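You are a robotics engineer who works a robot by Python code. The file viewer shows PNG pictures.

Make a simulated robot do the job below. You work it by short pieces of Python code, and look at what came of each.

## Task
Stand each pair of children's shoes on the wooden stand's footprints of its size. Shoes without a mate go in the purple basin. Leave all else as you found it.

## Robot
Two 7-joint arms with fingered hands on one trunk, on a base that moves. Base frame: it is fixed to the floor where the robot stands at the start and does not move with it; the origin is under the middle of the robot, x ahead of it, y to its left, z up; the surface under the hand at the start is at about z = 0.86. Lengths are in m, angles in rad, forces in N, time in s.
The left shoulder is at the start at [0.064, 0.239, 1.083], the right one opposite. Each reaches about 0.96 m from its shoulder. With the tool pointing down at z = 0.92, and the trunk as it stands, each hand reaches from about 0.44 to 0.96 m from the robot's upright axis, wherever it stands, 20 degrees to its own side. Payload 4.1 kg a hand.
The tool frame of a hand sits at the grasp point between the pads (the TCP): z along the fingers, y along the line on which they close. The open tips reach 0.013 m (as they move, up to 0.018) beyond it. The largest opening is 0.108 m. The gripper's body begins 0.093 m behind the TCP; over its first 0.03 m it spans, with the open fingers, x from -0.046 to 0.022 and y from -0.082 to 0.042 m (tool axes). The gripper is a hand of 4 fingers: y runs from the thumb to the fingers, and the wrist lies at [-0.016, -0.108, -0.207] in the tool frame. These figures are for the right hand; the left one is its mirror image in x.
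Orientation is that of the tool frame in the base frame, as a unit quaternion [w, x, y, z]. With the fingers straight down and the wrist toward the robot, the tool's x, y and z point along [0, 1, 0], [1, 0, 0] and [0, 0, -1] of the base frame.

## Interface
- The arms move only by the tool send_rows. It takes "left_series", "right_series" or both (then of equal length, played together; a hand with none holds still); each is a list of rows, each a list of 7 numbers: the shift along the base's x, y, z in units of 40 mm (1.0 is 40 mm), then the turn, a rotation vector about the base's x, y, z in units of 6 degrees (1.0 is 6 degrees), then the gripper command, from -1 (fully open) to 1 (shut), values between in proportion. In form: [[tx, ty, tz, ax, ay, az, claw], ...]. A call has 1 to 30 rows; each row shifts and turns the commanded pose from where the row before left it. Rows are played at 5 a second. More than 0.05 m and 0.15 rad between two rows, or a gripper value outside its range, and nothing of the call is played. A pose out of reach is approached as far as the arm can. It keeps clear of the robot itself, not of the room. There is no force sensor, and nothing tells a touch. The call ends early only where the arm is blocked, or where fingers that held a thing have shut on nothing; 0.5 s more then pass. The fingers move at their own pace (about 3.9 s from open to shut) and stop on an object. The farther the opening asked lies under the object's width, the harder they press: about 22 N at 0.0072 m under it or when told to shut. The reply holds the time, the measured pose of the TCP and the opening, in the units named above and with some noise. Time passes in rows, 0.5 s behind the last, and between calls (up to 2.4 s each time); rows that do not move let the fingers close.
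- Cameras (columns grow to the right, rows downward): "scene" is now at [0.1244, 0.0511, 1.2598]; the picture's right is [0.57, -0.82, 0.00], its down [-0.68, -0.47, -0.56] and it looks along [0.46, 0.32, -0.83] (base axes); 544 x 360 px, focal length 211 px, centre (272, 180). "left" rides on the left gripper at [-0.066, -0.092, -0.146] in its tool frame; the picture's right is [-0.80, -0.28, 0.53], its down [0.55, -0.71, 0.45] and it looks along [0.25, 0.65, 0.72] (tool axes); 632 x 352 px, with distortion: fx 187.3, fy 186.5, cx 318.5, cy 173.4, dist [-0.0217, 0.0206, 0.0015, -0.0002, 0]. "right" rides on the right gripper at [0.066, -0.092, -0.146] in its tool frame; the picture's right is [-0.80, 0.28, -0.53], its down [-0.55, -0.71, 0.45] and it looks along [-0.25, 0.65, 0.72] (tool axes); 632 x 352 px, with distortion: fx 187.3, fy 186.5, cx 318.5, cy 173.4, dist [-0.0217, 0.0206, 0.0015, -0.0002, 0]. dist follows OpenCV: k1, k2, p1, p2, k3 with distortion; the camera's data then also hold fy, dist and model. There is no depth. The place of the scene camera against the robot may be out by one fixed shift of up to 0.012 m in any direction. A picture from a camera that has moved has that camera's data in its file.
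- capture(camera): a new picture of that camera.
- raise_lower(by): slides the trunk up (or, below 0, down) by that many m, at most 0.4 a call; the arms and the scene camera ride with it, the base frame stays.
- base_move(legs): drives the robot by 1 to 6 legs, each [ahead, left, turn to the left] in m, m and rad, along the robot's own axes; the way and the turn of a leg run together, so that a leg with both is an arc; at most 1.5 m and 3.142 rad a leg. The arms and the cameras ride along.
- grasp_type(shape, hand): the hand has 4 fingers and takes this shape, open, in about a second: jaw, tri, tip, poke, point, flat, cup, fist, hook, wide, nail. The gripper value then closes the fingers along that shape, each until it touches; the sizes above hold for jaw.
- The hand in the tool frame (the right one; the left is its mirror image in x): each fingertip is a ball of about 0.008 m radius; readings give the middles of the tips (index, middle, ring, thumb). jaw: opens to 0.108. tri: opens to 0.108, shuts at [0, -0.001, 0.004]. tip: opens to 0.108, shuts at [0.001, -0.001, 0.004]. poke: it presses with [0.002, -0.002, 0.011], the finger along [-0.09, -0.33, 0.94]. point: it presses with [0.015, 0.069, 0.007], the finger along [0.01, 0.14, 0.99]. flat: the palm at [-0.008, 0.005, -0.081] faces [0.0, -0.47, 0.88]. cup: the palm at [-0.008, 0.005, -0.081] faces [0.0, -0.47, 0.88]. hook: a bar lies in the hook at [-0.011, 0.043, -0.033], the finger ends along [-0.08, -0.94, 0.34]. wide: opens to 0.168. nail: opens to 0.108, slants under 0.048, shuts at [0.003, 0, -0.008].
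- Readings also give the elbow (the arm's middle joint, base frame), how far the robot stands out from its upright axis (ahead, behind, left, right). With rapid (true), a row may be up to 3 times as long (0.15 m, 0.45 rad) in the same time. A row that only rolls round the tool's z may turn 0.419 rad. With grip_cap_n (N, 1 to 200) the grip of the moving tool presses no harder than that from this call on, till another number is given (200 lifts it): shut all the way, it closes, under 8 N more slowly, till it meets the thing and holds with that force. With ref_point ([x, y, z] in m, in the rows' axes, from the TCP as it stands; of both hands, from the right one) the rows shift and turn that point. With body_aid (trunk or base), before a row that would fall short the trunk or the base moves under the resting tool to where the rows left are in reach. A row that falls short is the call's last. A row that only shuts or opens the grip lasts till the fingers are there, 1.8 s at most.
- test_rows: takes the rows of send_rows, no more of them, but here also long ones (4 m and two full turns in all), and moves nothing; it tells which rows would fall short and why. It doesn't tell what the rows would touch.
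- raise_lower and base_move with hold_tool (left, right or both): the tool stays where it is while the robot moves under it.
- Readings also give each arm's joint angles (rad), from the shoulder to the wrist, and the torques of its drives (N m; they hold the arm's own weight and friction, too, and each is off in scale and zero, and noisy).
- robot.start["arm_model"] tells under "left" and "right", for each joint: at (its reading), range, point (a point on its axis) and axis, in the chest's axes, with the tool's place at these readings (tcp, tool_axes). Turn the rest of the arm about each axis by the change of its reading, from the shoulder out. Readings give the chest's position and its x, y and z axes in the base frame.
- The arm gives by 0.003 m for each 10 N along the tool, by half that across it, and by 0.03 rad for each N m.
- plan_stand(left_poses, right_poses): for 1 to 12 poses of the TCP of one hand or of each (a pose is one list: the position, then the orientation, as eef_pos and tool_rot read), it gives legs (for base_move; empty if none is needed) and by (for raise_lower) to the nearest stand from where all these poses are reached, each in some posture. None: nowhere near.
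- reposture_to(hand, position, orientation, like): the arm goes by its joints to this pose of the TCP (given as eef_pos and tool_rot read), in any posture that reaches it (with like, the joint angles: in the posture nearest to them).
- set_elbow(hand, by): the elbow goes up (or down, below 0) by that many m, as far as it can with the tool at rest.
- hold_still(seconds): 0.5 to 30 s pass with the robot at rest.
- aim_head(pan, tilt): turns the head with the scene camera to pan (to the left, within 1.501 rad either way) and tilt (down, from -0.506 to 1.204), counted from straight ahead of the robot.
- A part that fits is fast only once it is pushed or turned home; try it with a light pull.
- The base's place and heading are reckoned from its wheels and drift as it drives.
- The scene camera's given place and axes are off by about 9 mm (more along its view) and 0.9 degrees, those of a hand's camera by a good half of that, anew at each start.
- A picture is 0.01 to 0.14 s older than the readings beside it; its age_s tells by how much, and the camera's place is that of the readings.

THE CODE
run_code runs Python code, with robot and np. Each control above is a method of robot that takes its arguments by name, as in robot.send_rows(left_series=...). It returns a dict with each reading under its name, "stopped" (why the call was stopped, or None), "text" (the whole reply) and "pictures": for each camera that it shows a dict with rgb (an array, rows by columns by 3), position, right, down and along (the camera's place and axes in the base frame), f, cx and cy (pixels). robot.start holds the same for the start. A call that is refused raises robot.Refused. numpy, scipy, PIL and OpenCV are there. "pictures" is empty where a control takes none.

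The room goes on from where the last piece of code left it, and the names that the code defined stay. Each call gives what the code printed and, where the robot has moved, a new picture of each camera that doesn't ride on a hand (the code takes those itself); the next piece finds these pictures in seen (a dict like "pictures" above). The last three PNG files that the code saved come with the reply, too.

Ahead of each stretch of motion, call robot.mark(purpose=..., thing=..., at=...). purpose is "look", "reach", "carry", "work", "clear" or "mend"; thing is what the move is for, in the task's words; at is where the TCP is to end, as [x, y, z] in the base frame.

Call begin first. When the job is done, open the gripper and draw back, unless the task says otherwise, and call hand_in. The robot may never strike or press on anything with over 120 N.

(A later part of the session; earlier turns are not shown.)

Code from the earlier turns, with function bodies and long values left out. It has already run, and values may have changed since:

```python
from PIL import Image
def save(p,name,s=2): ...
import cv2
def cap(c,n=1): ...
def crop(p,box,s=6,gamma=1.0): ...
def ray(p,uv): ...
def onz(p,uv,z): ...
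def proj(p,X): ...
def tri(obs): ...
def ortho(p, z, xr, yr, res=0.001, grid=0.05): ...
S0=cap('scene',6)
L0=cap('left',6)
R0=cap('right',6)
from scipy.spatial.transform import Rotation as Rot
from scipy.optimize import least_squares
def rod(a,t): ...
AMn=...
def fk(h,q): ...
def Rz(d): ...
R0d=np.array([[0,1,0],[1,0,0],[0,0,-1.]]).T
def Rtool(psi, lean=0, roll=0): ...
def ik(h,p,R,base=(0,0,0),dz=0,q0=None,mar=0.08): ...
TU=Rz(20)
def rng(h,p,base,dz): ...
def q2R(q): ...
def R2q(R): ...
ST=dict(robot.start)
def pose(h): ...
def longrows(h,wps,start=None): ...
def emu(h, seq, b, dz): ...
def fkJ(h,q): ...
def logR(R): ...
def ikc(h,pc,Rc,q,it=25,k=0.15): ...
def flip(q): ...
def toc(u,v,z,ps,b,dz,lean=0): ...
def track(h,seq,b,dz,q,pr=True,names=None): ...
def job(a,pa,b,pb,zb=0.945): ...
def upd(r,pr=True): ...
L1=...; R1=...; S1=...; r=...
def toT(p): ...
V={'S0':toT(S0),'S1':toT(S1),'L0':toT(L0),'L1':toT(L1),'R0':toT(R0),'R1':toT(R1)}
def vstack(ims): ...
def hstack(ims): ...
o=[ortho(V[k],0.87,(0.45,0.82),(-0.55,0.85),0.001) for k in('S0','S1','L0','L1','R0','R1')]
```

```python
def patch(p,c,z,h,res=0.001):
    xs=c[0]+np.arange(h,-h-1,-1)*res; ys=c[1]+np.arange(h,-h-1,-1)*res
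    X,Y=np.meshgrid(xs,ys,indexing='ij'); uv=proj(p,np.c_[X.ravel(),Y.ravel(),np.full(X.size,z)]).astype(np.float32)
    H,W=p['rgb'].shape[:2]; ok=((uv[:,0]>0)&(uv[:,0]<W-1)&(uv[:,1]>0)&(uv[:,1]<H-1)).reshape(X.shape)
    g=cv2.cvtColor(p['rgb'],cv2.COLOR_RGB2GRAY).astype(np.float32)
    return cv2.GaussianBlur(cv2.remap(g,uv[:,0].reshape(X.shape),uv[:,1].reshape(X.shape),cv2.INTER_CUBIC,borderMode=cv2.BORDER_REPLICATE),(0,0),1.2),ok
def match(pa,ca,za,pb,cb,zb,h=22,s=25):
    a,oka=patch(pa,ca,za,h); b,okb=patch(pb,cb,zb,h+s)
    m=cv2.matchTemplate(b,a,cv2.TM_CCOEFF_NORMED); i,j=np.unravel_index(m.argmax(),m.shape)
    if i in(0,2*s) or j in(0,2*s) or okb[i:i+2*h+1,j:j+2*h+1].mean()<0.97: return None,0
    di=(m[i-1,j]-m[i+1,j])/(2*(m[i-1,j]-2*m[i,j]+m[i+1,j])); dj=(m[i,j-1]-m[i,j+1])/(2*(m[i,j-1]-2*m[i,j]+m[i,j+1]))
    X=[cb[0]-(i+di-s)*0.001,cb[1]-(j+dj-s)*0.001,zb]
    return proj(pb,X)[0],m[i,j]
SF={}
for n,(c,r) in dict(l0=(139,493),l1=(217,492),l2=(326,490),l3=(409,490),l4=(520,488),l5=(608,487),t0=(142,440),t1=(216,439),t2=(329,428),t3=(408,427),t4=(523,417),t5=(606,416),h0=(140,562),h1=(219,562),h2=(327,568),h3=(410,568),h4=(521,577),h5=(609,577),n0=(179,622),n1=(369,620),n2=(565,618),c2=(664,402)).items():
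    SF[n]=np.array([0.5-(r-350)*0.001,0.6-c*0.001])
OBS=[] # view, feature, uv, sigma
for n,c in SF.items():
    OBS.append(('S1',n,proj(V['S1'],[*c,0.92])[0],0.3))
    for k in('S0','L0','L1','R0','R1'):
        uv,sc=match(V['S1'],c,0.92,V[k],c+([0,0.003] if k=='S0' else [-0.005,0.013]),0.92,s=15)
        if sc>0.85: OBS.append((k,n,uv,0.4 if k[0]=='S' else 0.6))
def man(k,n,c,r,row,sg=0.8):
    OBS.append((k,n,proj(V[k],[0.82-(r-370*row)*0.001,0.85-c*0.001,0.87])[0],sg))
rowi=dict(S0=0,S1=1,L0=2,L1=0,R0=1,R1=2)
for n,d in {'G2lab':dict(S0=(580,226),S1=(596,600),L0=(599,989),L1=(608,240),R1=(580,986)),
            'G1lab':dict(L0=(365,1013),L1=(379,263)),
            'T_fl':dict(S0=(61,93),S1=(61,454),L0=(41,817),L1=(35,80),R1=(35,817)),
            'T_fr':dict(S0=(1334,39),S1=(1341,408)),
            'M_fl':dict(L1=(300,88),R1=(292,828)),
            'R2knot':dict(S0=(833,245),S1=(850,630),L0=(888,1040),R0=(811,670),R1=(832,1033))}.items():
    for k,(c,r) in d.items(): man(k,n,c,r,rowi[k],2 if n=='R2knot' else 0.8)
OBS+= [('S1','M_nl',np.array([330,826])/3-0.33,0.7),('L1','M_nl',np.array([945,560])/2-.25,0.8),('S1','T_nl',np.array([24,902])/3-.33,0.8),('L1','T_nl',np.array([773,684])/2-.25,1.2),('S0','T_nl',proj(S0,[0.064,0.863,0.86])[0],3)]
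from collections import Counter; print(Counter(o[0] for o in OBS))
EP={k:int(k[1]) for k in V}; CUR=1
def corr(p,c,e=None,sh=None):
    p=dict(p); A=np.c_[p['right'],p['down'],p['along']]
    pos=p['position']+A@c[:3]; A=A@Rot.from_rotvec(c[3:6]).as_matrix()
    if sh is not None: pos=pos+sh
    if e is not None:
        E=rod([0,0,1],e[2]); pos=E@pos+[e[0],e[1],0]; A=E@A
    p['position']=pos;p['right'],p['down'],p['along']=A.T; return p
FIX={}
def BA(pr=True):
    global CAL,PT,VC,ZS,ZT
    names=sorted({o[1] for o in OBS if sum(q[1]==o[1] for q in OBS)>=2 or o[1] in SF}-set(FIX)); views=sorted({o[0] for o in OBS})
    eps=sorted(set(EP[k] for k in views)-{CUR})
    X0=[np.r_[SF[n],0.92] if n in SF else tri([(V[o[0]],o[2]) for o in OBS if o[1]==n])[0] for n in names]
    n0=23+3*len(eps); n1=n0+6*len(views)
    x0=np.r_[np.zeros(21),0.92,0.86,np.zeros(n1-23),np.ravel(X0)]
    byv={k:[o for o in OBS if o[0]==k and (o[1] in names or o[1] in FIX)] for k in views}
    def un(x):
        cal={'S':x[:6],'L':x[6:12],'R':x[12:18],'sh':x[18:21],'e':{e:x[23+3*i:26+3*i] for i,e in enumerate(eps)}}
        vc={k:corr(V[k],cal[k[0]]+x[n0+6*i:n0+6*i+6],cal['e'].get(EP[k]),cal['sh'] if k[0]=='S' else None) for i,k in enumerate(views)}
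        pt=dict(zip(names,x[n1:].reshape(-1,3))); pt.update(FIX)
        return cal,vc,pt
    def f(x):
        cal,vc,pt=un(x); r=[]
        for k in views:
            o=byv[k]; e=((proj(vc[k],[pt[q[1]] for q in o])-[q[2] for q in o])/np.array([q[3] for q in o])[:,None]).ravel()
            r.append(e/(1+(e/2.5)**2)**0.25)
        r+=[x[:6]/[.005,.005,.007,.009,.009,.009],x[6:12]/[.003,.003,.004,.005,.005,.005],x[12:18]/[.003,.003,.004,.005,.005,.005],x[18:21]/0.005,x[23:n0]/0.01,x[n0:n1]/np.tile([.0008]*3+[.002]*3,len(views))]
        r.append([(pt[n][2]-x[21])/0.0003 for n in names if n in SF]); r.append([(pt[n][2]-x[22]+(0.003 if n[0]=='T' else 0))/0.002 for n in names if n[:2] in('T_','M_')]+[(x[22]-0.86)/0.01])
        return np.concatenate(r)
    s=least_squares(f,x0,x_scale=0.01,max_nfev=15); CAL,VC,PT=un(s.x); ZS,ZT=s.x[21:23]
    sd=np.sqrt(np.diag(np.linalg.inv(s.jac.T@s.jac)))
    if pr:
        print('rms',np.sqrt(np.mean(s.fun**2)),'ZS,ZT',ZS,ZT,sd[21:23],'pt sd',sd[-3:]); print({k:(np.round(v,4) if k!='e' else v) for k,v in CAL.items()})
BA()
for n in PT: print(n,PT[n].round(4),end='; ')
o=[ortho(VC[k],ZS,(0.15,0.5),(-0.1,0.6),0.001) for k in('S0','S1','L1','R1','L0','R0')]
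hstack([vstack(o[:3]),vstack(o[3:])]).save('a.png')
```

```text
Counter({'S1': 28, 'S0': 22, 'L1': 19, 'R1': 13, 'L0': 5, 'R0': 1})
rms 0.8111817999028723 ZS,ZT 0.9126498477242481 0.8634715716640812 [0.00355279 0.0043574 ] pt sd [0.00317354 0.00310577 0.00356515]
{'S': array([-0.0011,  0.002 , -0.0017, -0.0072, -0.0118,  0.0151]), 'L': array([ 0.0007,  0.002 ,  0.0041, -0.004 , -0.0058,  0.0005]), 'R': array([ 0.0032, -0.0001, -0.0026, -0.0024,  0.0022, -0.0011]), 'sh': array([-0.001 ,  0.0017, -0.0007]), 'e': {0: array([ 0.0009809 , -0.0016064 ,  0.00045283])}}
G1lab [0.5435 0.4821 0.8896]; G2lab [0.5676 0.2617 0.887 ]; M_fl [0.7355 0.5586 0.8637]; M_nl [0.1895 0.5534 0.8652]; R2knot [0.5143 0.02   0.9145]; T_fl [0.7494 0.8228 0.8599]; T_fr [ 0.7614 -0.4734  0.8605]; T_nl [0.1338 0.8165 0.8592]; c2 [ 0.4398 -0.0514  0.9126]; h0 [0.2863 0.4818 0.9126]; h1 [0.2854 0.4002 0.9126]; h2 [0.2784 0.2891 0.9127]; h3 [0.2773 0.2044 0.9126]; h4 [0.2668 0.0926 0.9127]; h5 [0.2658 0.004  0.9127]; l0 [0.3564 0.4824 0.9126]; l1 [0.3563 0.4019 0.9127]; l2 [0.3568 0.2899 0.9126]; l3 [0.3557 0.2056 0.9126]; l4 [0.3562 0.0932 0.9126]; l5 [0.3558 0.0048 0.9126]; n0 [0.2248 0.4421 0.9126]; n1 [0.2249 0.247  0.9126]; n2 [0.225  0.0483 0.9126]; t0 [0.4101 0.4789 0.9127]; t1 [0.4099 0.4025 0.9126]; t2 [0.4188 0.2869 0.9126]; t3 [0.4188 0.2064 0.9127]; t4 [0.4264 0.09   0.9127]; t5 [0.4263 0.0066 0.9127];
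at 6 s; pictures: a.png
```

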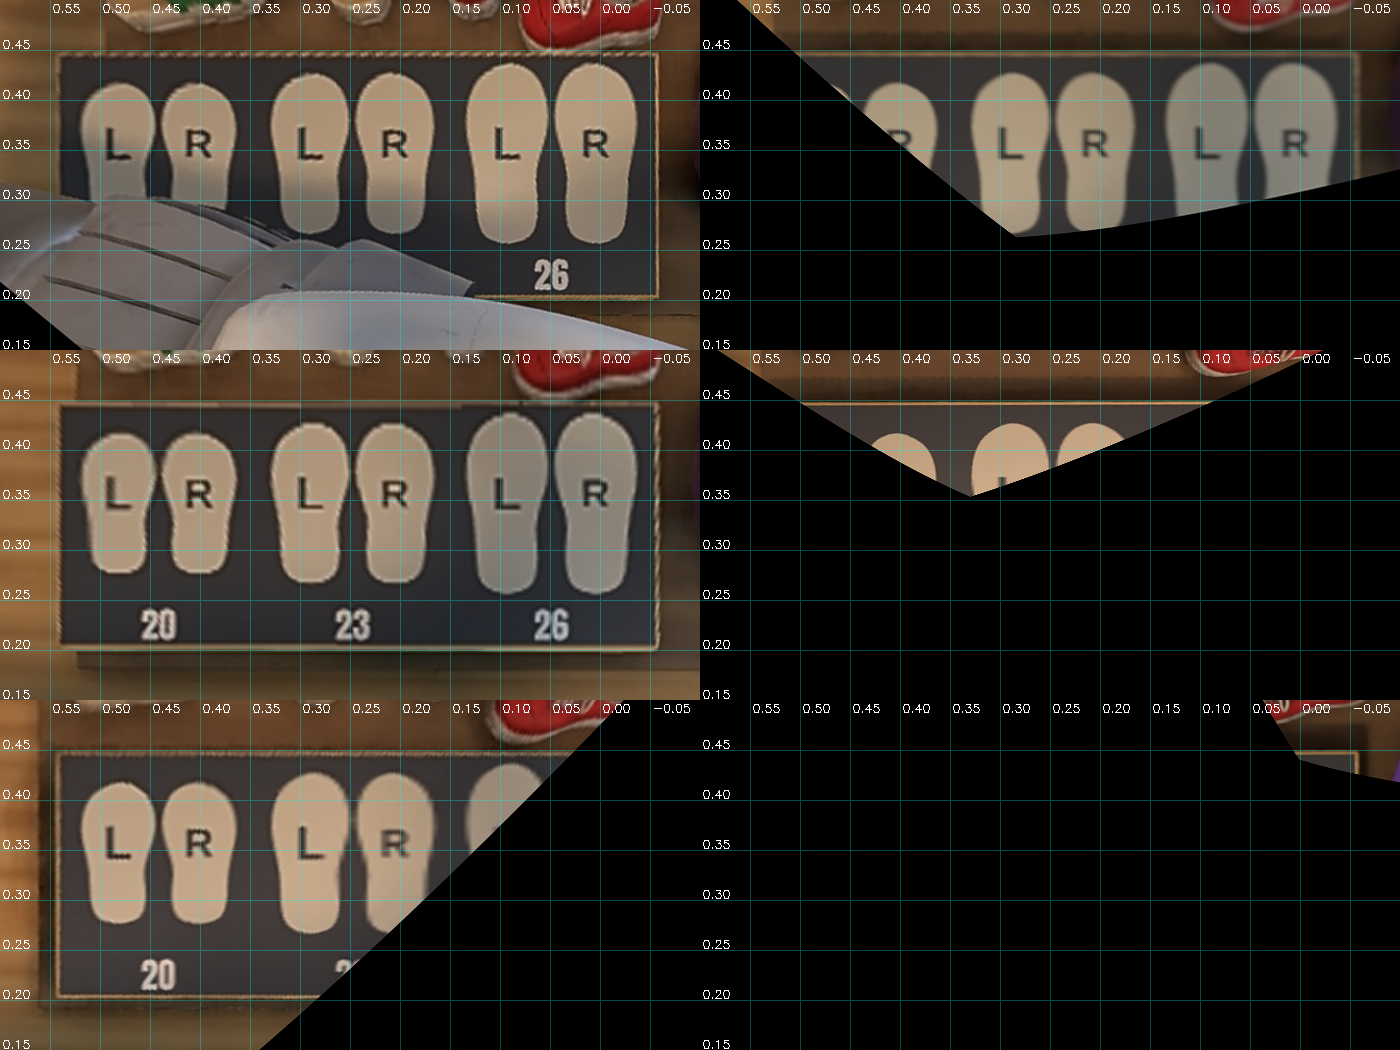

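```python
def gam(im,g=0.7): return Image.fromarray((255*(np.array(im)/255.)**g).astype(np.uint8))
def sheet(c,z,ks,hu=0.11,hv=0.11,res=0.0005,n=3):
    o=[gam(ortho(VC[k],z,(c[0]-hu,c[0]+hu),(c[1]-hv,c[1]+hv),res,0.02)) for k in ks]
    return vstack([hstack(o[i:i+n]) for i in range(0,len(o),n)])
sheet((0.61,0.46),ZT+0.008,['S0','S1','L0','L1','R1'],0.14,0.12).save('a.png')
sheet((0.6,0.12),ZT+0.008,['S1','L0','R0','R1'],0.14,0.2,n=2).save('b.png')
sheet((0.66,-0.28),ZT+0.008,['S0','S1','R0','R1'],0.12,0.16,n=2).save('c.png')
```

```text
at 6 s; pictures: a.png, b.png, c.png
```

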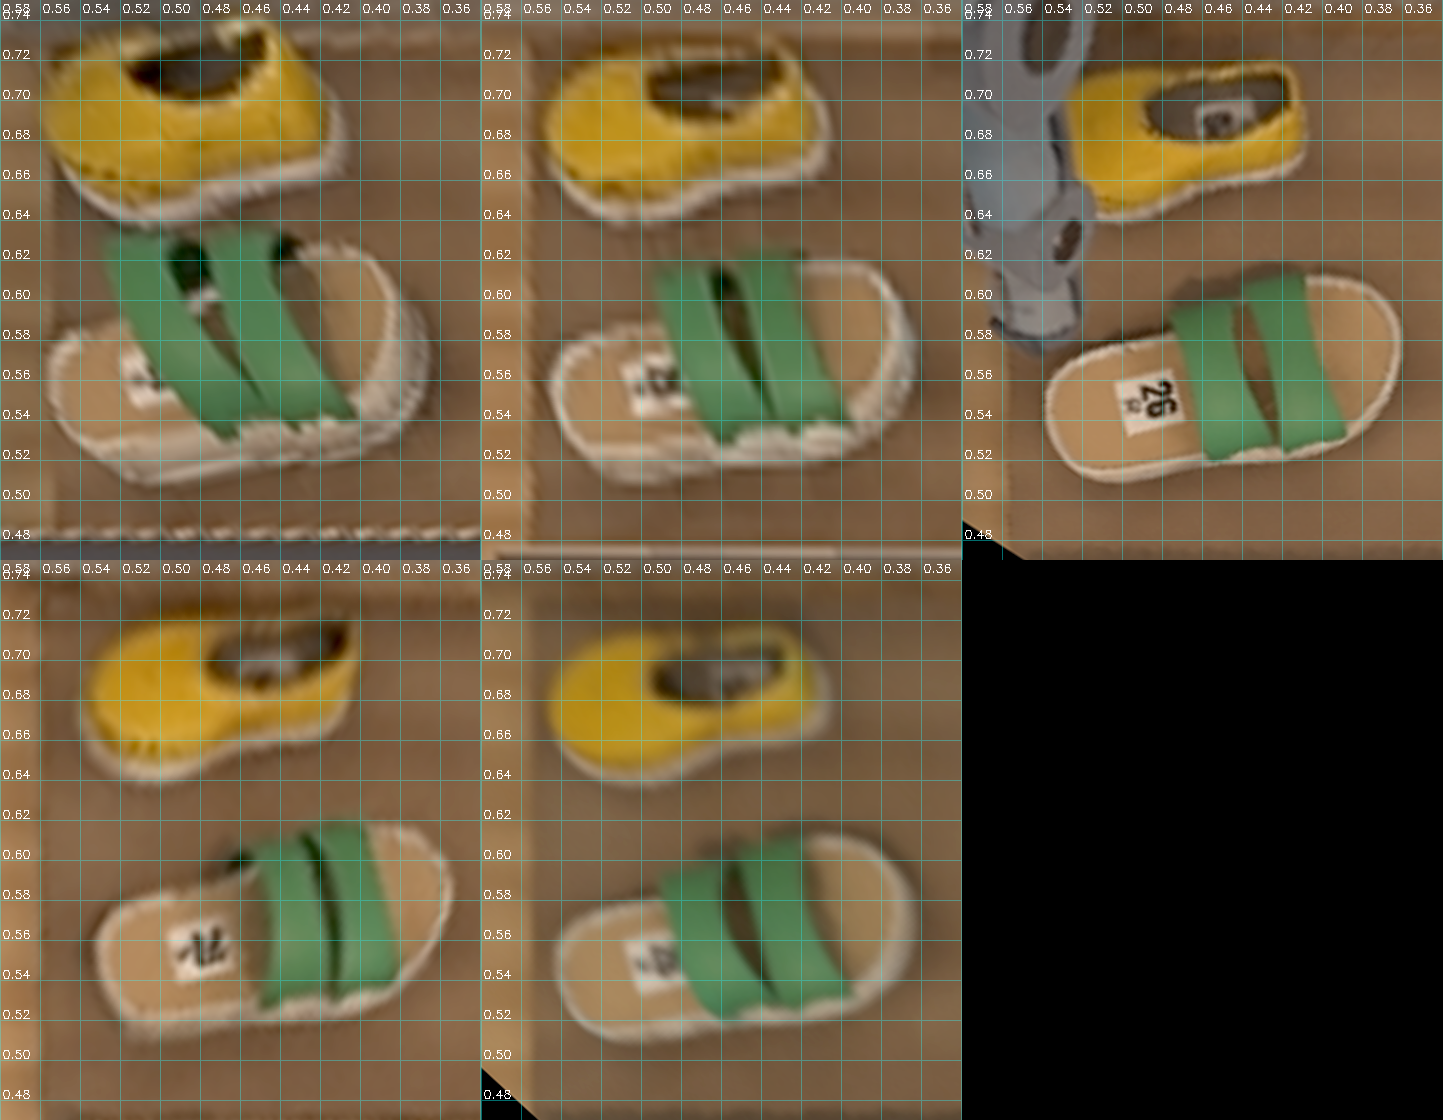

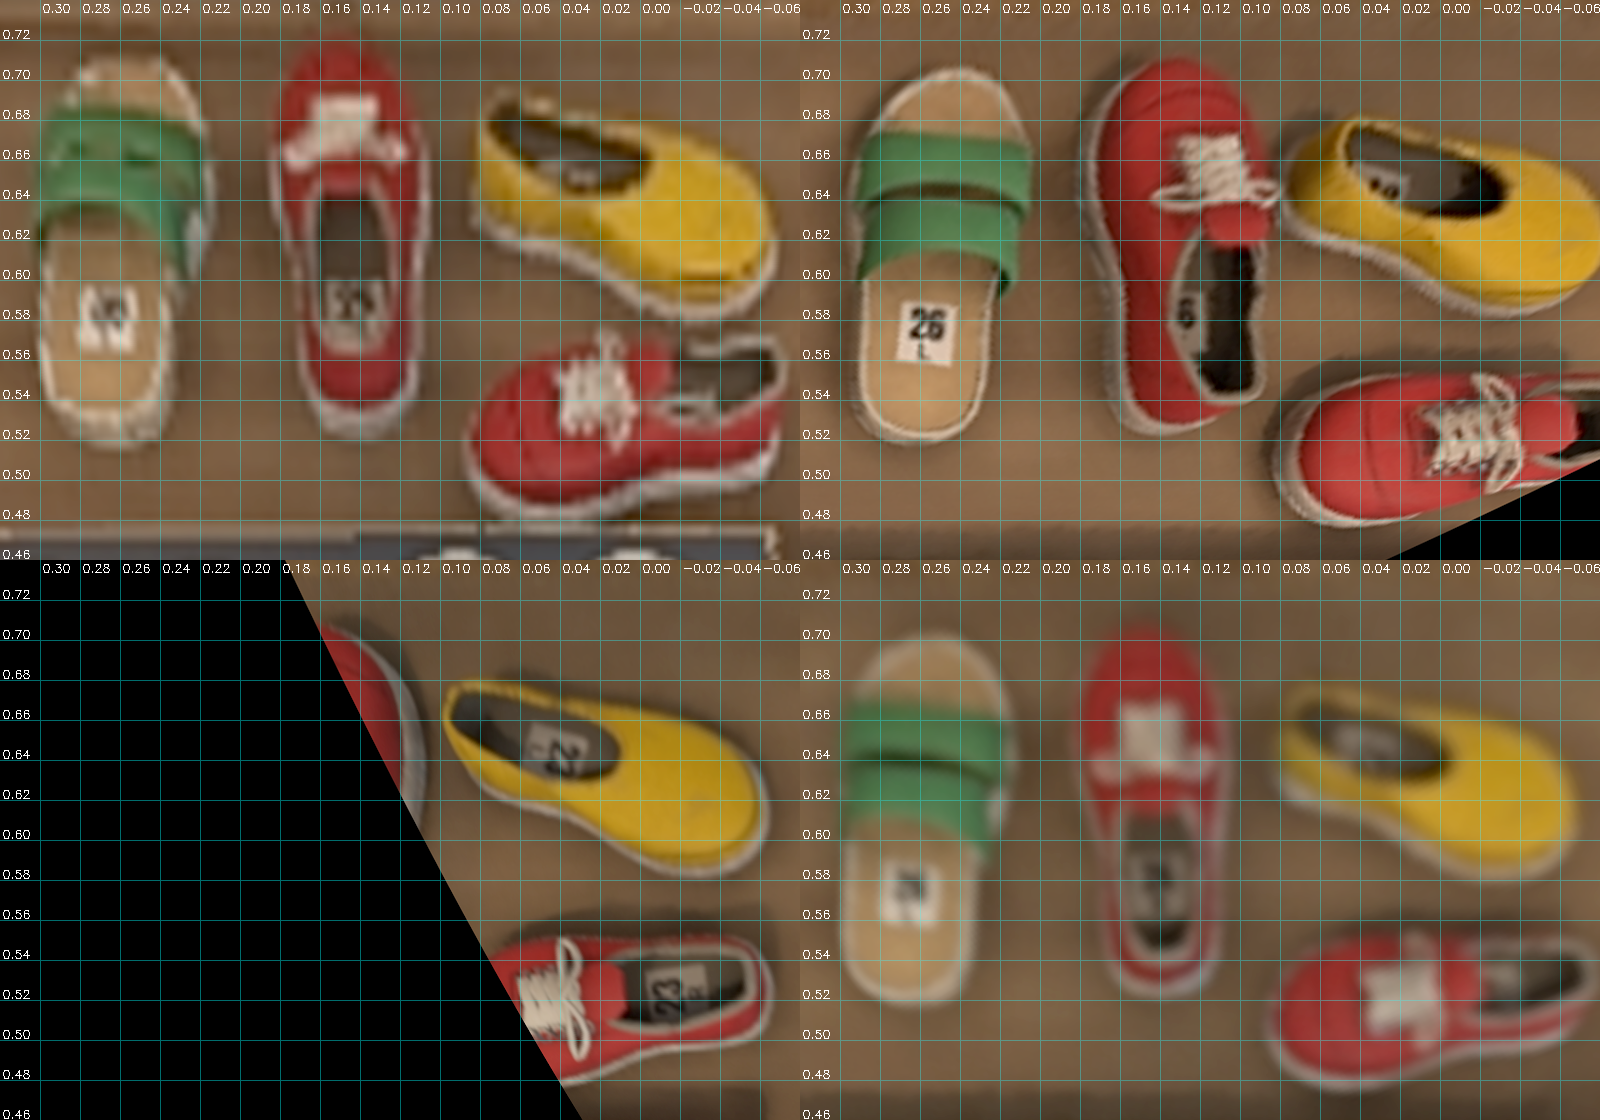

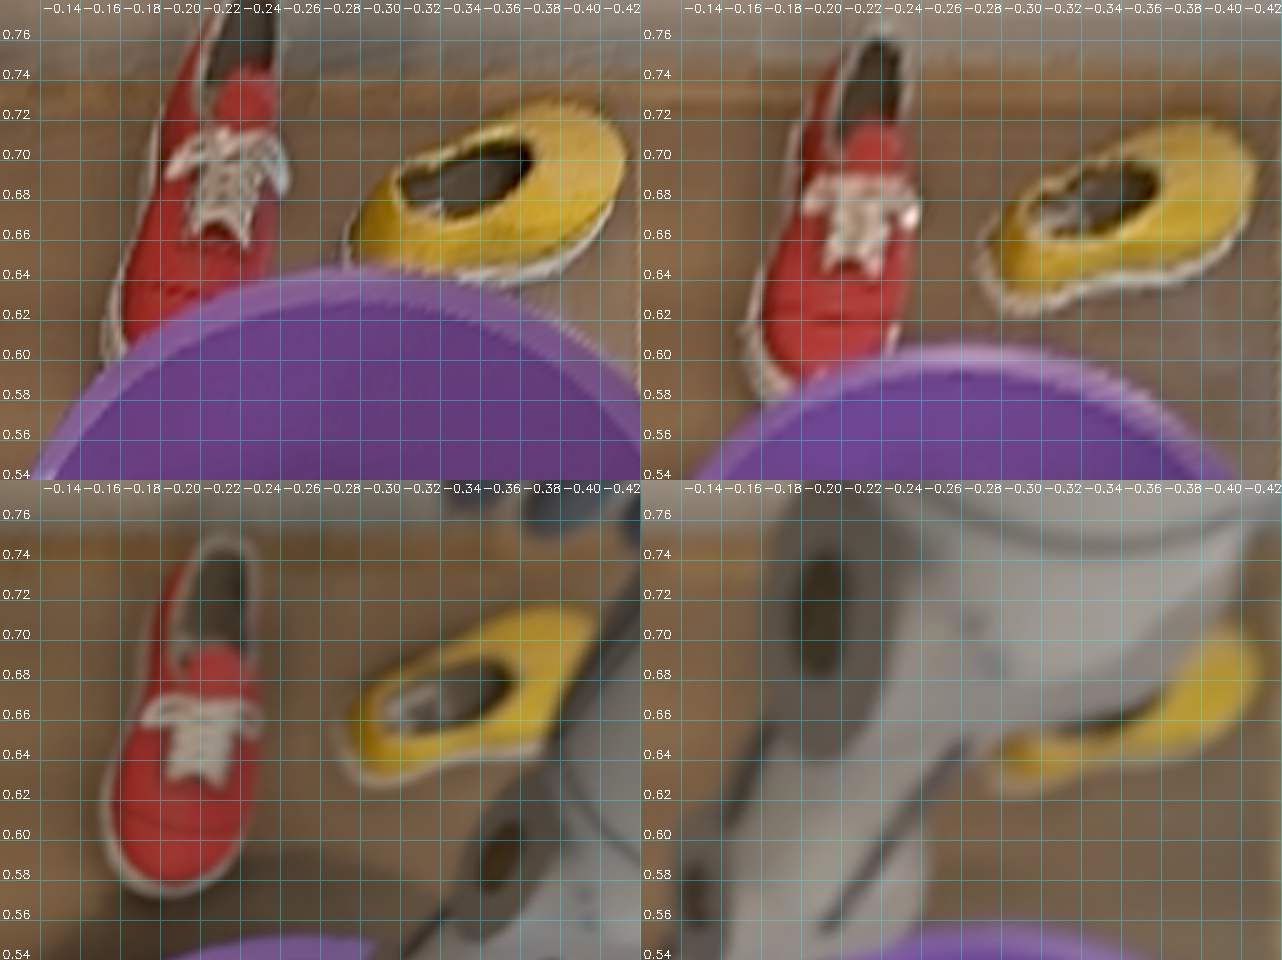

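```python
print('wall S1',onz(VC['S1'],[(1352/3,672/3),(1480/3,671/3)],0),'L1',onz(VC['L1'],[(662/2,495/2),(684/2,484/2)],0))
print('left wall',onz(VC['S1'],[(185/3,910/3),(125/3,1025/3)],0),onz(VC['L1'],[(662/2,620/2),(680/2,700/2)],0))
# basin rim circle
rim={'S1':np.array([(1100,494),(1180,506),(1250,556),(1294,660),(1270,720),(1180,752),(1060,712),(1005,640),(989,580),(1020,517)])/3,
     'S0':np.array([(1280,377),(1400,397),(1520,463),(1600,545),(1170,395),(1100,460),(1087,520),(1130,645),(1250,760),(1400,822),(1520,838)])/3,
     'R0':np.array([(560,486),(480,504),(400,572),(330,660),(690,555),(735,660)])/2,
     'R1':np.array([(650,558),(700,590),(730,680),(560,630),(545,690)])/2}
def f(x): return np.concatenate([np.linalg.norm(onz(VC[k],v,x[2])[:,:2]-x[:2],axis=1)-x[3] for k,v in rim.items()])
s=least_squares(f,[0.4,-0.23,0.97,0.15]); BAS=s.x; print('basin',s.x,s.fun.round(3))
# footprint outlines
im=np.array(ortho(VC['S1'],ZS,(0.24,0.445),(-0.05,0.53),0.0005,0).convert('L')); im=cv2.GaussianBlur(im,(0,0),2)
cs,_=cv2.findContours((im>85).astype(np.uint8),cv2.RETR_EXTERNAL,cv2.CHAIN_APPROX_NONE)
cs=sorted([c[:,0] for c in cs if cv2.contourArea(c)>20000],key=lambda c:c[:,0].mean())
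FPO={};FPC={}
for n,c in zip(['20L','20R','23L','23R','26L','26R'],cs):
    w=np.c_[0.445-c[:,1]*0.0005,0.53-c[:,0]*0.0005]; cc=(w.max(0)+w.min(0))/2; FPC[n]=cc; FPO[n]=(w-cc)[::6]
    print(n,cc.round(4),np.ptp(w,axis=0).round(4),[ (d,np.round([(w-cc)[abs(w[:,0]-cc[0]-d)<0.001,1].min(),(w-cc)[abs(w[:,0]-cc[0]-d)<0.001,1].max()],3).tolist()) for d in(-0.04,-0.02,0,0.02)])
SH={'Y1':['20R',0.678,0.474,98],'G1':['26R',0.558,0.452,-80],'G2':['26L',0.606,0.258,-7],'R1':['26L',0.611,0.143,2],'Y2':['23L',0.629,0.009,-107],'R2':['23R',0.520,0.011,94],'R3':['23L',0.650,-0.196,171],'Y3':['20L',0.666,-0.336,-72]}
def outl(s,z): 
    n,u,v,a=s; o=np.c_[FPO[n],np.zeros(len(FPO[n]))]@Rz(a).T+[u,v,z]; return o
def ov(p,s,z,h=0.105,res=0.0006,extra=[]):
    c=s[1:3]; im=np.array(gam(ortho(p,z,(c[0]-h,c[0]+h),(c[1]-h,c[1]+h),res,0)))
    for t,col in [(s,(0,255,255))]+[(e,(255,0,255)) for e in extra]:
        for q in outl(t,z): cv2.circle(im,(int(round((c[1]+h-q[1])/res)),int(round((c[0]+h-q[0])/res))),1,col,-1)
    return Image.fromarray(im)
vstack([hstack([ov(VC[k],SH[n],ZT+0.005) for k in ks]) for n,ks in [('R3',['S0','S1','R0']),('Y3',['S0','S1','R0','R1']),('Y2',['S1','L0','R0','R1']),('R2',['S1','L0','R0','R1'])]]).save('a.png')
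vstack([hstack([ov(VC[k],SH[n],ZT+(0.022 if n[0]=='G' else 0.005)) for k in ['S1','L0','L1','R1']]) for n in ['Y1','G1','G2','R1']]).save('b.png')
```

```text
wall S1 [[ 0.76808421 -1.26016935  0.        ]
 [ 0.76962214 -1.58204864  0.        ]] L1 [[0.7364936  1.27421551 0.        ]
 [0.73353016 1.16110027 0.        ]]
left wall [[0.23340278 1.43208042 0.        ]
 [0.04148422 1.42897011 0.        ]] [[0.32558785 1.43416673 0.        ]
 [0.10576112 1.44633491 0.        ]]
basin [ 0.38358182 -0.23145667  0.95862488  0.14539729] [-0.001  0.008  0.003 -0.     0.004  0.008  0.009 -0.002 -0.002 -0.001  0.001  0.008  0.002 -0.007 -0.002 -0.004 -0.002  0.001  0.001 -0.004 -0.004  0.005  0.007  0.    -0.003  0.    -0.002 -0.002
 -0.006 -0.009 -0.    -0.004]
20L [0.3472 0.4818] [0.1405 0.0755] [(-0.04, [-0.028, 0.029]), (-0.02, [-0.026, 0.03]), (0, [-0.031, 0.034]), (0.02, [-0.036, 0.037])]
20R [0.3475 0.4015] [0.141 0.076] [(-0.04, [-0.03, 0.028]), (-0.02, [-0.03, 0.026]), (0, [-0.034, 0.031]), (0.02, [-0.038, 0.037])]
23L [0.3475 0.29  ] [0.16  0.079] [(-0.04, [-0.029, 0.03]), (-0.02, [-0.028, 0.031]), (0, [-0.033, 0.035]), (0.02, [-0.039, 0.039])]
23R [0.3472 0.2058] [0.1595 0.0795] [(-0.04, [-0.031, 0.029]), (-0.02, [-0.032, 0.028]), (0, [-0.036, 0.032]), (0.02, [-0.039, 0.038])]
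26L [0.3472 0.0932] [0.1805 0.0815] [(-0.04, [-0.03, 0.031]), (-0.02, [-0.029, 0.033]), (0, [-0.033, 0.037]), (0.02, [-0.039, 0.04])]
26R [0.347  0.0045] [0.181 0.082] [(-0.04, [-0.032, 0.03]), (-0.02, [-0.033, 0.029]), (0, [-0.037, 0.034]), (0.02, [-0.04, 0.039])]
at 6 s; pictures: a.png, b.png
```

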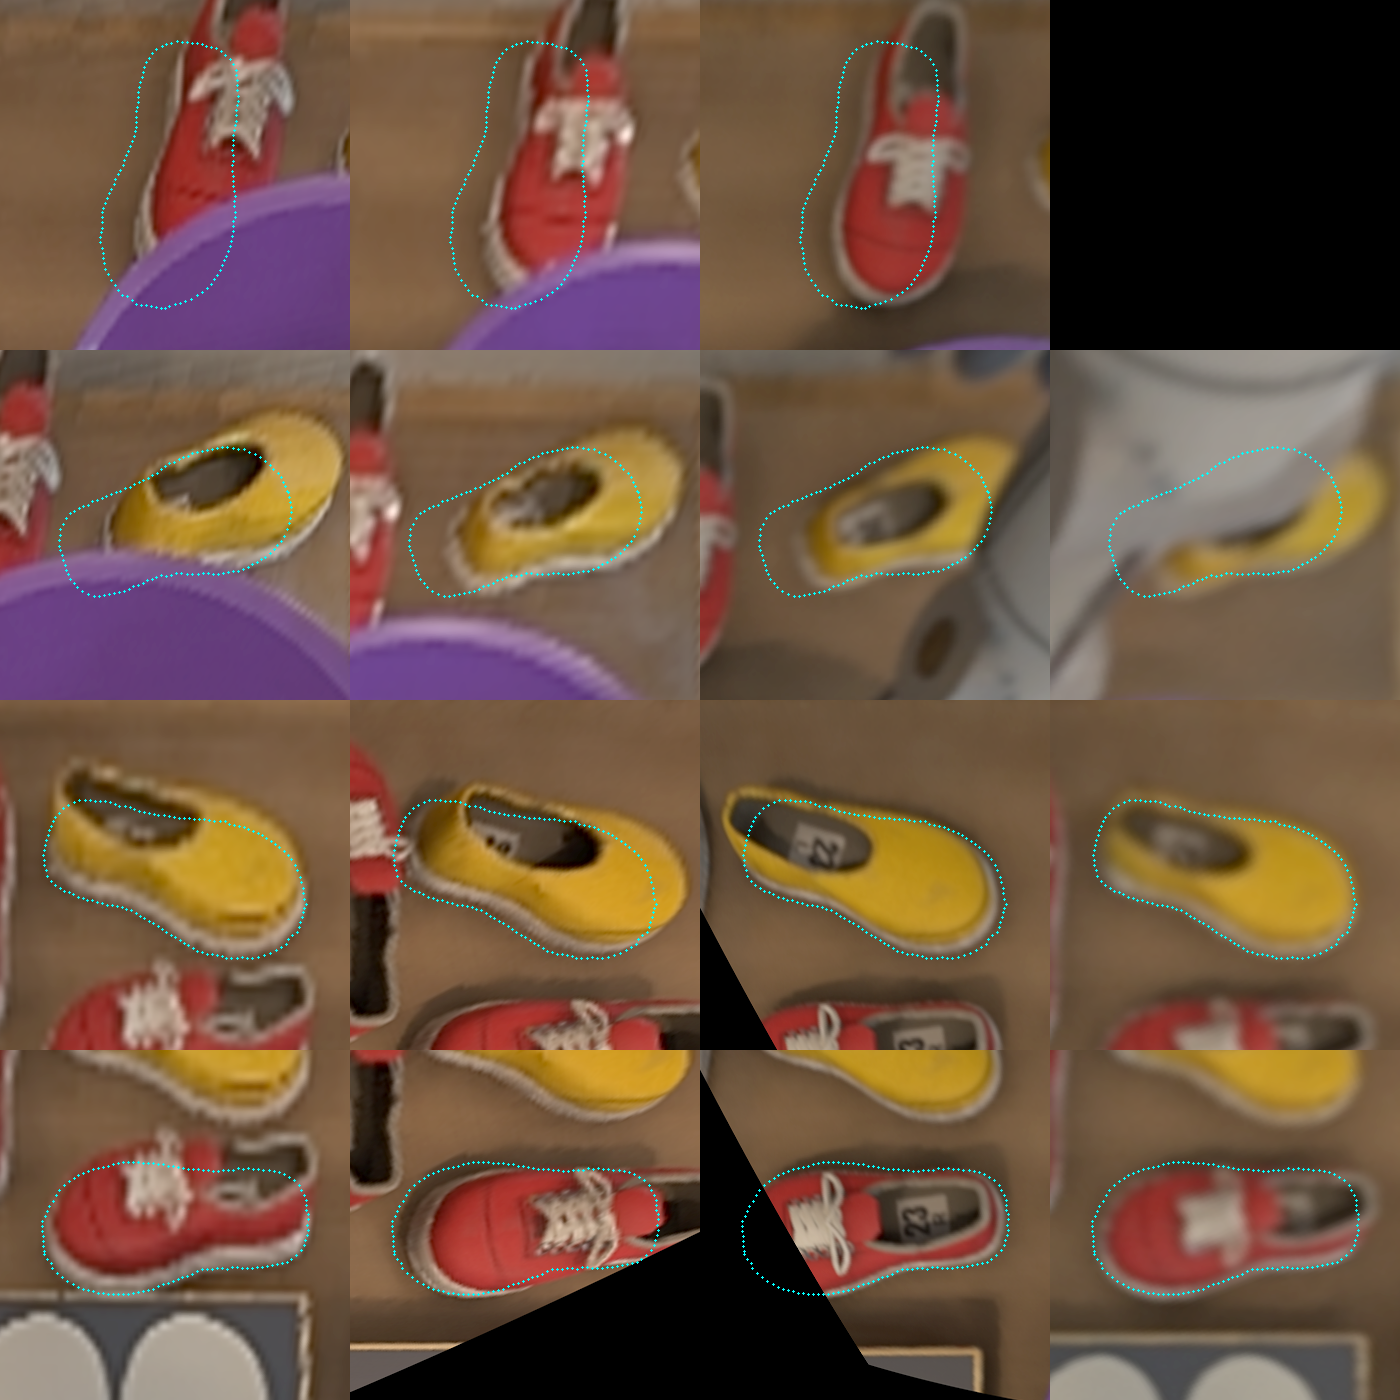

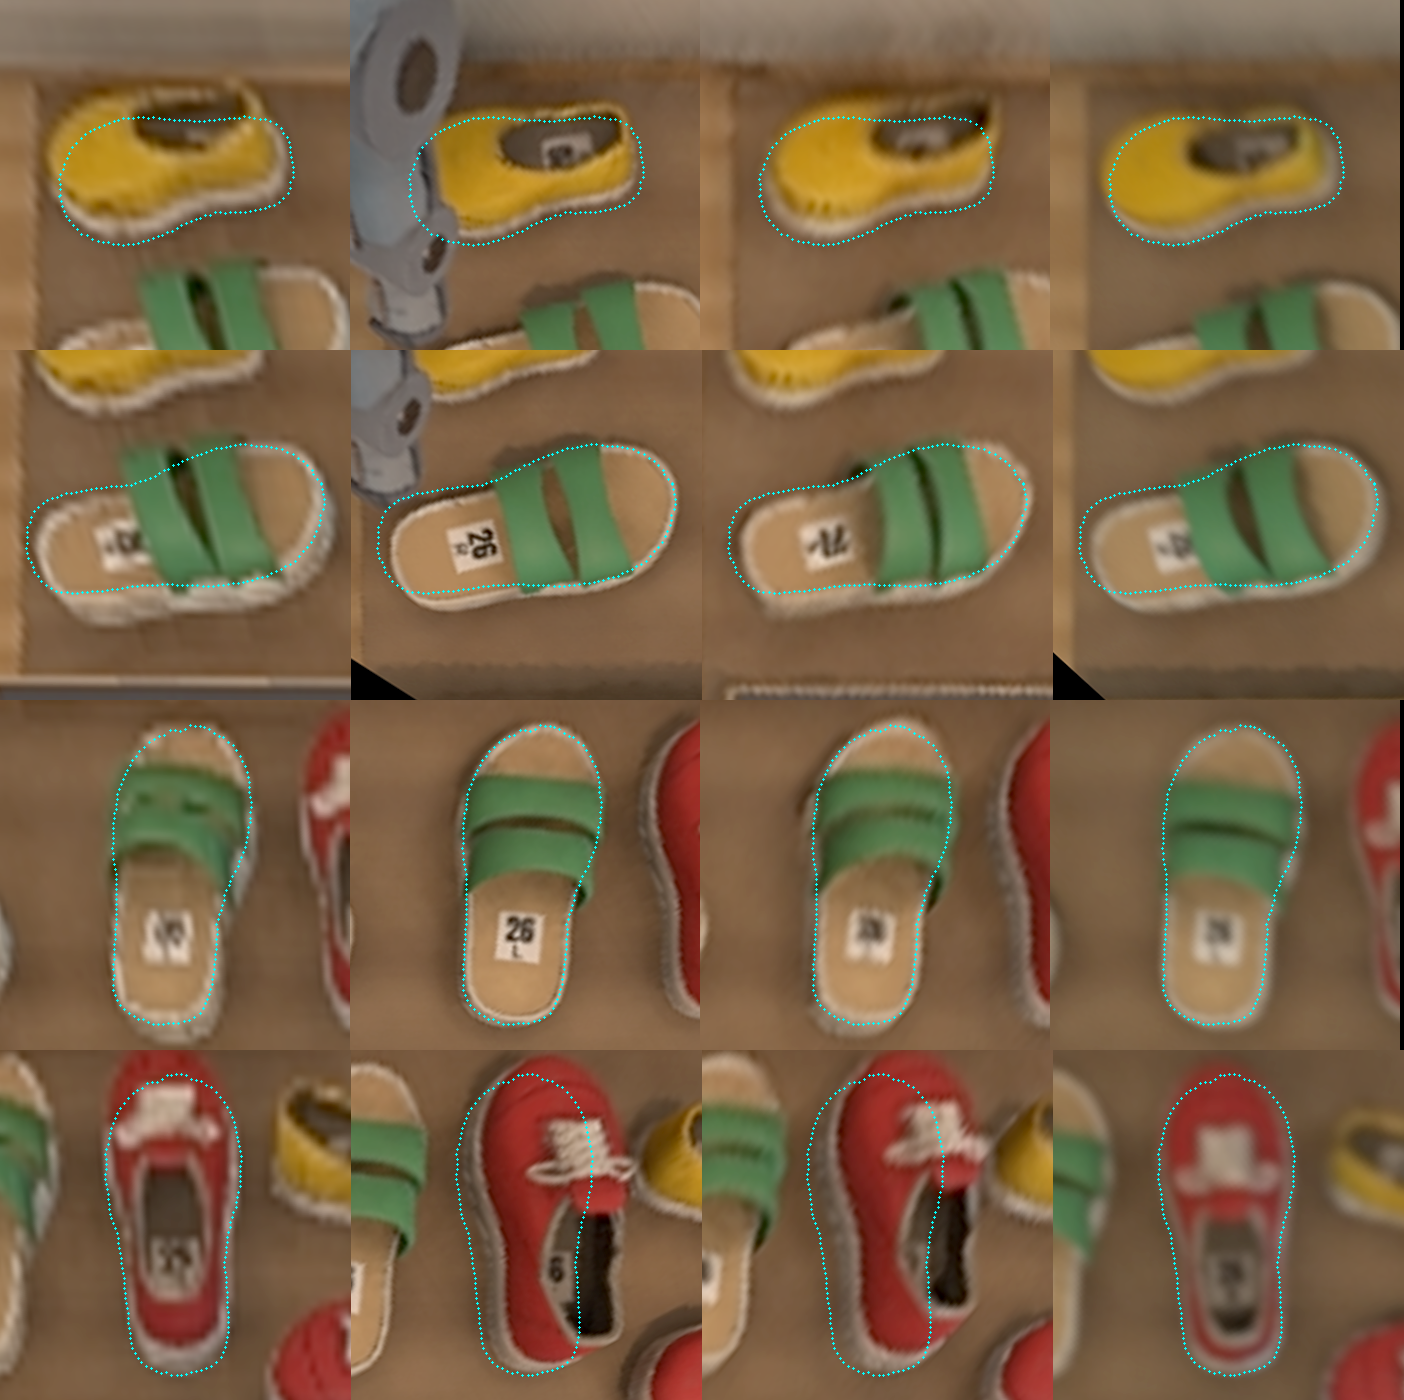

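```python
SH.update({'Y1':['20R',0.678,0.476,97],'G1':['26R',0.554,0.450,-78],'G2':['26L',0.606,0.258,-6.5],'R1':['26L',0.612,0.143,2],'Y2':['23L',0.629,0.007,-106],'R2':['23R',0.519,0.011,94],'R3':['23L',0.651,-0.211,173],'Y3':['20L',0.667,-0.357,-72]})
def chest():
    return TU.T@np.array(ST['chest position']),TU.T@np.array(ST['chest axes']).T
def poseT(h):
    p,R=pose(h); return TU.T@p,TU.T@R
def fkT(h,q):
    c,C=chest(); p,R,pts,_=fkJ(h,q); return C@p+c,C@R,pts@C.T+c
def ikT(h,p,R,q,it=30,k=0.15,sh=(0,0,0)):
    c,C=chest(); c=c+sh; q,e,m,pts=ikc(h,C.T@(np.array(p)-c),C.T@R,q,it,k); return q,e,m,pts@C.T+c
for h,p,ps,q0 in [('right',[0.46,0.04,1.14],-17,[1.2,0.8,-1.3,1.9,0.9,-1.1,1.2]),('left',[0.36,0.45,1.14],0,[0.6,1.0,-0.9,2,0.6,-1.0,0.9])]:
    q,e,m,pts=ikT(h,p,Rtool(ps),q0,k=0.03); print(h,q.round(2),e,m)
    qa=np.array(ST[h+'_joint angles'])
    for t in np.linspace(0,1,9):
        a,R,pts=fkT(h,qa+(q-qa)*t); print('  ',a.round(2),'elb',pts[3].round(2),'wr',pts[6].round(2))
```

```text
right [ 1.53  0.73 -1.43  2.26  1.   -1.76  2.13] 2.311484708043776e-14 0.2509549252523706
   [0.47 0.08 1.33] elb [ 0.35 -0.26  1.45] wr [0.39 0.06 1.5 ]
   [0.38 0.19 1.33] elb [ 0.35 -0.26  1.44] wr [0.36 0.08 1.48]
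   [0.3  0.26 1.4 ] elb [ 0.35 -0.26  1.43] wr [0.32 0.1  1.48]
   [0.29 0.28 1.47] elb [ 0.35 -0.27  1.42] wr [0.31 0.1  1.49]
   [0.35 0.29 1.5 ] elb [ 0.36 -0.27  1.41] wr [0.33 0.11 1.49]
   [0.44 0.27 1.46] elb [ 0.36 -0.27  1.4 ] wr [0.36 0.11 1.47]
   [0.49 0.22 1.36] elb [ 0.36 -0.28  1.39] wr [0.38 0.1  1.43]
   [0.5  0.15 1.23] elb [ 0.36 -0.28  1.38] wr [0.39 0.08 1.36]
   [0.46 0.04 1.14] elb [ 0.36 -0.29  1.37] wr [0.38 0.05 1.3 ]
left [ 0.12  1.91 -0.36  2.56  0.87 -0.87  1.32] 9.649183162300625e-11 -0.047796712130859564
   [0.27 0.66 1.37] elb [-0.06  0.69  1.31] wr [0.19 0.67 1.53]
   [0.31 0.63 1.35] elb [-0.05  0.69  1.33] wr [0.24 0.64 1.51]
   [0.35 0.6  1.32] elb [-0.03  0.69  1.34] wr [0.27 0.6  1.49]
   [0.38 0.58 1.3 ] elb [-0.02  0.69  1.36] wr [0.3  0.57 1.46]
   [0.4  0.55 1.27] elb [-0.01  0.69  1.38] wr [0.31 0.54 1.43]
   [0.4  0.52 1.24] elb [-0.01  0.69  1.39] wr [0.32 0.51 1.4 ]
   [0.4 0.5 1.2] elb [-0.    0.68  1.41] wr [0.31 0.49 1.36]
   [0.38 0.47 1.17] elb [-0.    0.68  1.43] wr [0.3  0.48 1.33]
   [0.36 0.45 1.14] elb [-0.    0.68  1.44] wr [0.28 0.47 1.3 ]
at 6 s; pictures: none, as the robot has not moved
```

```python
from scipy.spatial.transform import Slerp
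from scipy.ndimage import gaussian_filter1d
G={'left':-1.0,'right':-1.0}
def gw(w): return float(np.clip(1-2*w/0.108,-1,1))
def eul(R):
    a=Rot.from_matrix(R@R0d.T).as_euler('ZYX',degrees=True); return np.array([a[0],-a[1],a[2]])
def mkrows(h,wps,vmax=0.042,wmax=7.5,blend=0.6,start=None,g0=None,ease=(1.5,2.5)):
    # wps: (u,v,z,psi,lean,roll,grip[,speed factor]) in the table frame
    p,R=start or poseT(h); s0=np.r_[p,eul(R),G[h] if g0 is None else g0]
    W=[s0]+[np.array(w[:7],float) for w in wps]; T=[0]
    for a,b,w in zip(W[:-1],W[1:],wps):
        T.append(T[-1]+max(np.linalg.norm(b[:3]-a[:3])/vmax,np.linalg.norm(b[3:6]-a[3:6])/wmax,0.05)/(w[7] if len(w)>7 else 1))
    W=np.array(W); dt=0.02; ts=np.linspace(0,T[-1],int(T[-1]/dt)+2)
    D=np.array([np.interp(ts,T,W[:,i]) for i in range(7)]).T
    if blend and len(wps)>1:
        k=min(int(4*blend/dt),len(D)-1); E=np.r_[2*D[0]-D[k:0:-1],D,2*D[-1]-D[-2:-k-2:-1]]
        D=gaussian_filter1d(E,blend/dt,axis=0)[k:-k]; D[0]=W[0]; D[-1]=W[-1]
    n=int(np.ceil(T[-1]+sum(ease)/2)); tt=np.linspace(0,n,n*20+1)
    v=np.minimum(1,np.minimum((tt+1e-6)/max(ease[0],1e-6),(n-tt+1e-6)/max(ease[1],1e-6))); s=np.r_[0,np.cumsum((v[1:]+v[:-1])/2)]; s=s[::20]/s[-1]*T[-1]
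    Q=np.array([np.interp(s,ts,D[:,i]) for i in range(7)]).T; rows=[]
    for a,b in zip(Q[:-1],Q[1:]):
        rv=TU@logR(Rtool(*b[3:6])@Rtool(*a[3:6]).T)
        rows.append([*map(float,TU@(b[:3]-a[:3])/0.04),*map(float,np.degrees(rv)/6),float(np.clip(b[6],-1,1))])
    return rows,Q
def show(h):
    p,R=poseT(h); print(h,'t',ST['time_s'],'stop',ST['stopped'],p.round(4),eul(R).round(1),'w',ST[h+'_grip_width'],'q',ST[h+'_joint angles'],'elb',(TU.T@ST[h+'_elbow']).round(2),'chz',ST['chest position'][2])
def test(h,wps,**k):
    p,R=poseT(h); a=np.r_[p,eul(R)]; w=[]
    for b in wps:
        b=np.array(b[:6],float); n=int(abs(b[3]-a[3])//100)+1
        for i in range(1,n+1):
            c=a+(b-a)*i/n; w.append((TU@c[:3],TU@Rtool(*c[3:6])))
        a=b
    t=robot.test_rows(**{h+'_series':longrows(h,w)})['text'].split('\n')[0]; print(t); return 'would fall short: row' not in t
def go(h,wps,cap_n=None,**k):
    rows,Q=mkrows(h,wps,**k)
    for i in range(0,len(rows),30):
        a={h+'_series':rows[i:i+30]}
        if cap_n: a['grip_cap_n']=cap_n
        r=upd(robot.send_rows(**a),False)
        if r['stopped']: print(r['text']); break
    G[h]=rows[-1][6]; print(len(rows),'rows',end=' '); show(h); return r
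def grip(h,g,n=1,cap_n=None):
    a={h+'_series':[[0,0,0,0,0,0,float(g)]]*n}
    if cap_n: a['grip_cap_n']=cap_n
    r=upd(robot.send_rows(**a),False); G[h]=g; show(h); print(ST[h+'_fingertips']); return r
def mark(pu,th,p): robot.mark(purpose=pu,thing=th,at=[float(x) for x in TU@np.array(p[:3],float)])
def gpt(n,back,side=0):
    _,u,v,a=SH[n]; return np.array([u,v])+(Rz(a)@[-back,side,0])[:2]
def look(c,n=3):
    p=toT(cap(c,n)); k=c[0].upper(); q=corr(p,CAL[k],None,CAL['sh'] if k=='S' else None); q['raw']=p; return q
g=gpt('Y2',0.024,0.001); print(g)
p=[0.54,0.045,1.08]
q,e,m,pts=ikT('right',p,Rtool(-16),[1.3,0.6,-1.3,1.9,0.9,-1.3,1.7],k=0.02); print(q.round(2),e,m)
mark('reach','yellow size 23 shoe without a mate',[*g,ZT+0.024])
r=upd(robot.reposture_to(hand='right',position=list(map(float,TU@p)),orientation=R2q(TU@Rtool(-16)),like=list(map(float,q))),False); show('right')
R2v=look('right'); S2=look('scene'); save(R2v,'a.png'); save(S2,'b.png',3)
```

```text
[0.63657656 0.02979464]
[ 1.41  0.65 -1.46  1.97  0.83 -1.61  1.94] 2.1008239004156892e-15 0.39966336285141346
right t 11.7 stop None [0.5388 0.0446 1.0801] [-16.2   0.    0.2] w 0.1079 q [1.417, 0.661, -1.464, 1.984, 0.836, -1.604, 1.953] elb [ 0.36 -0.28  1.32] chz 1.3217
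at 12 s; pictures: scene, a.png, b.png
```

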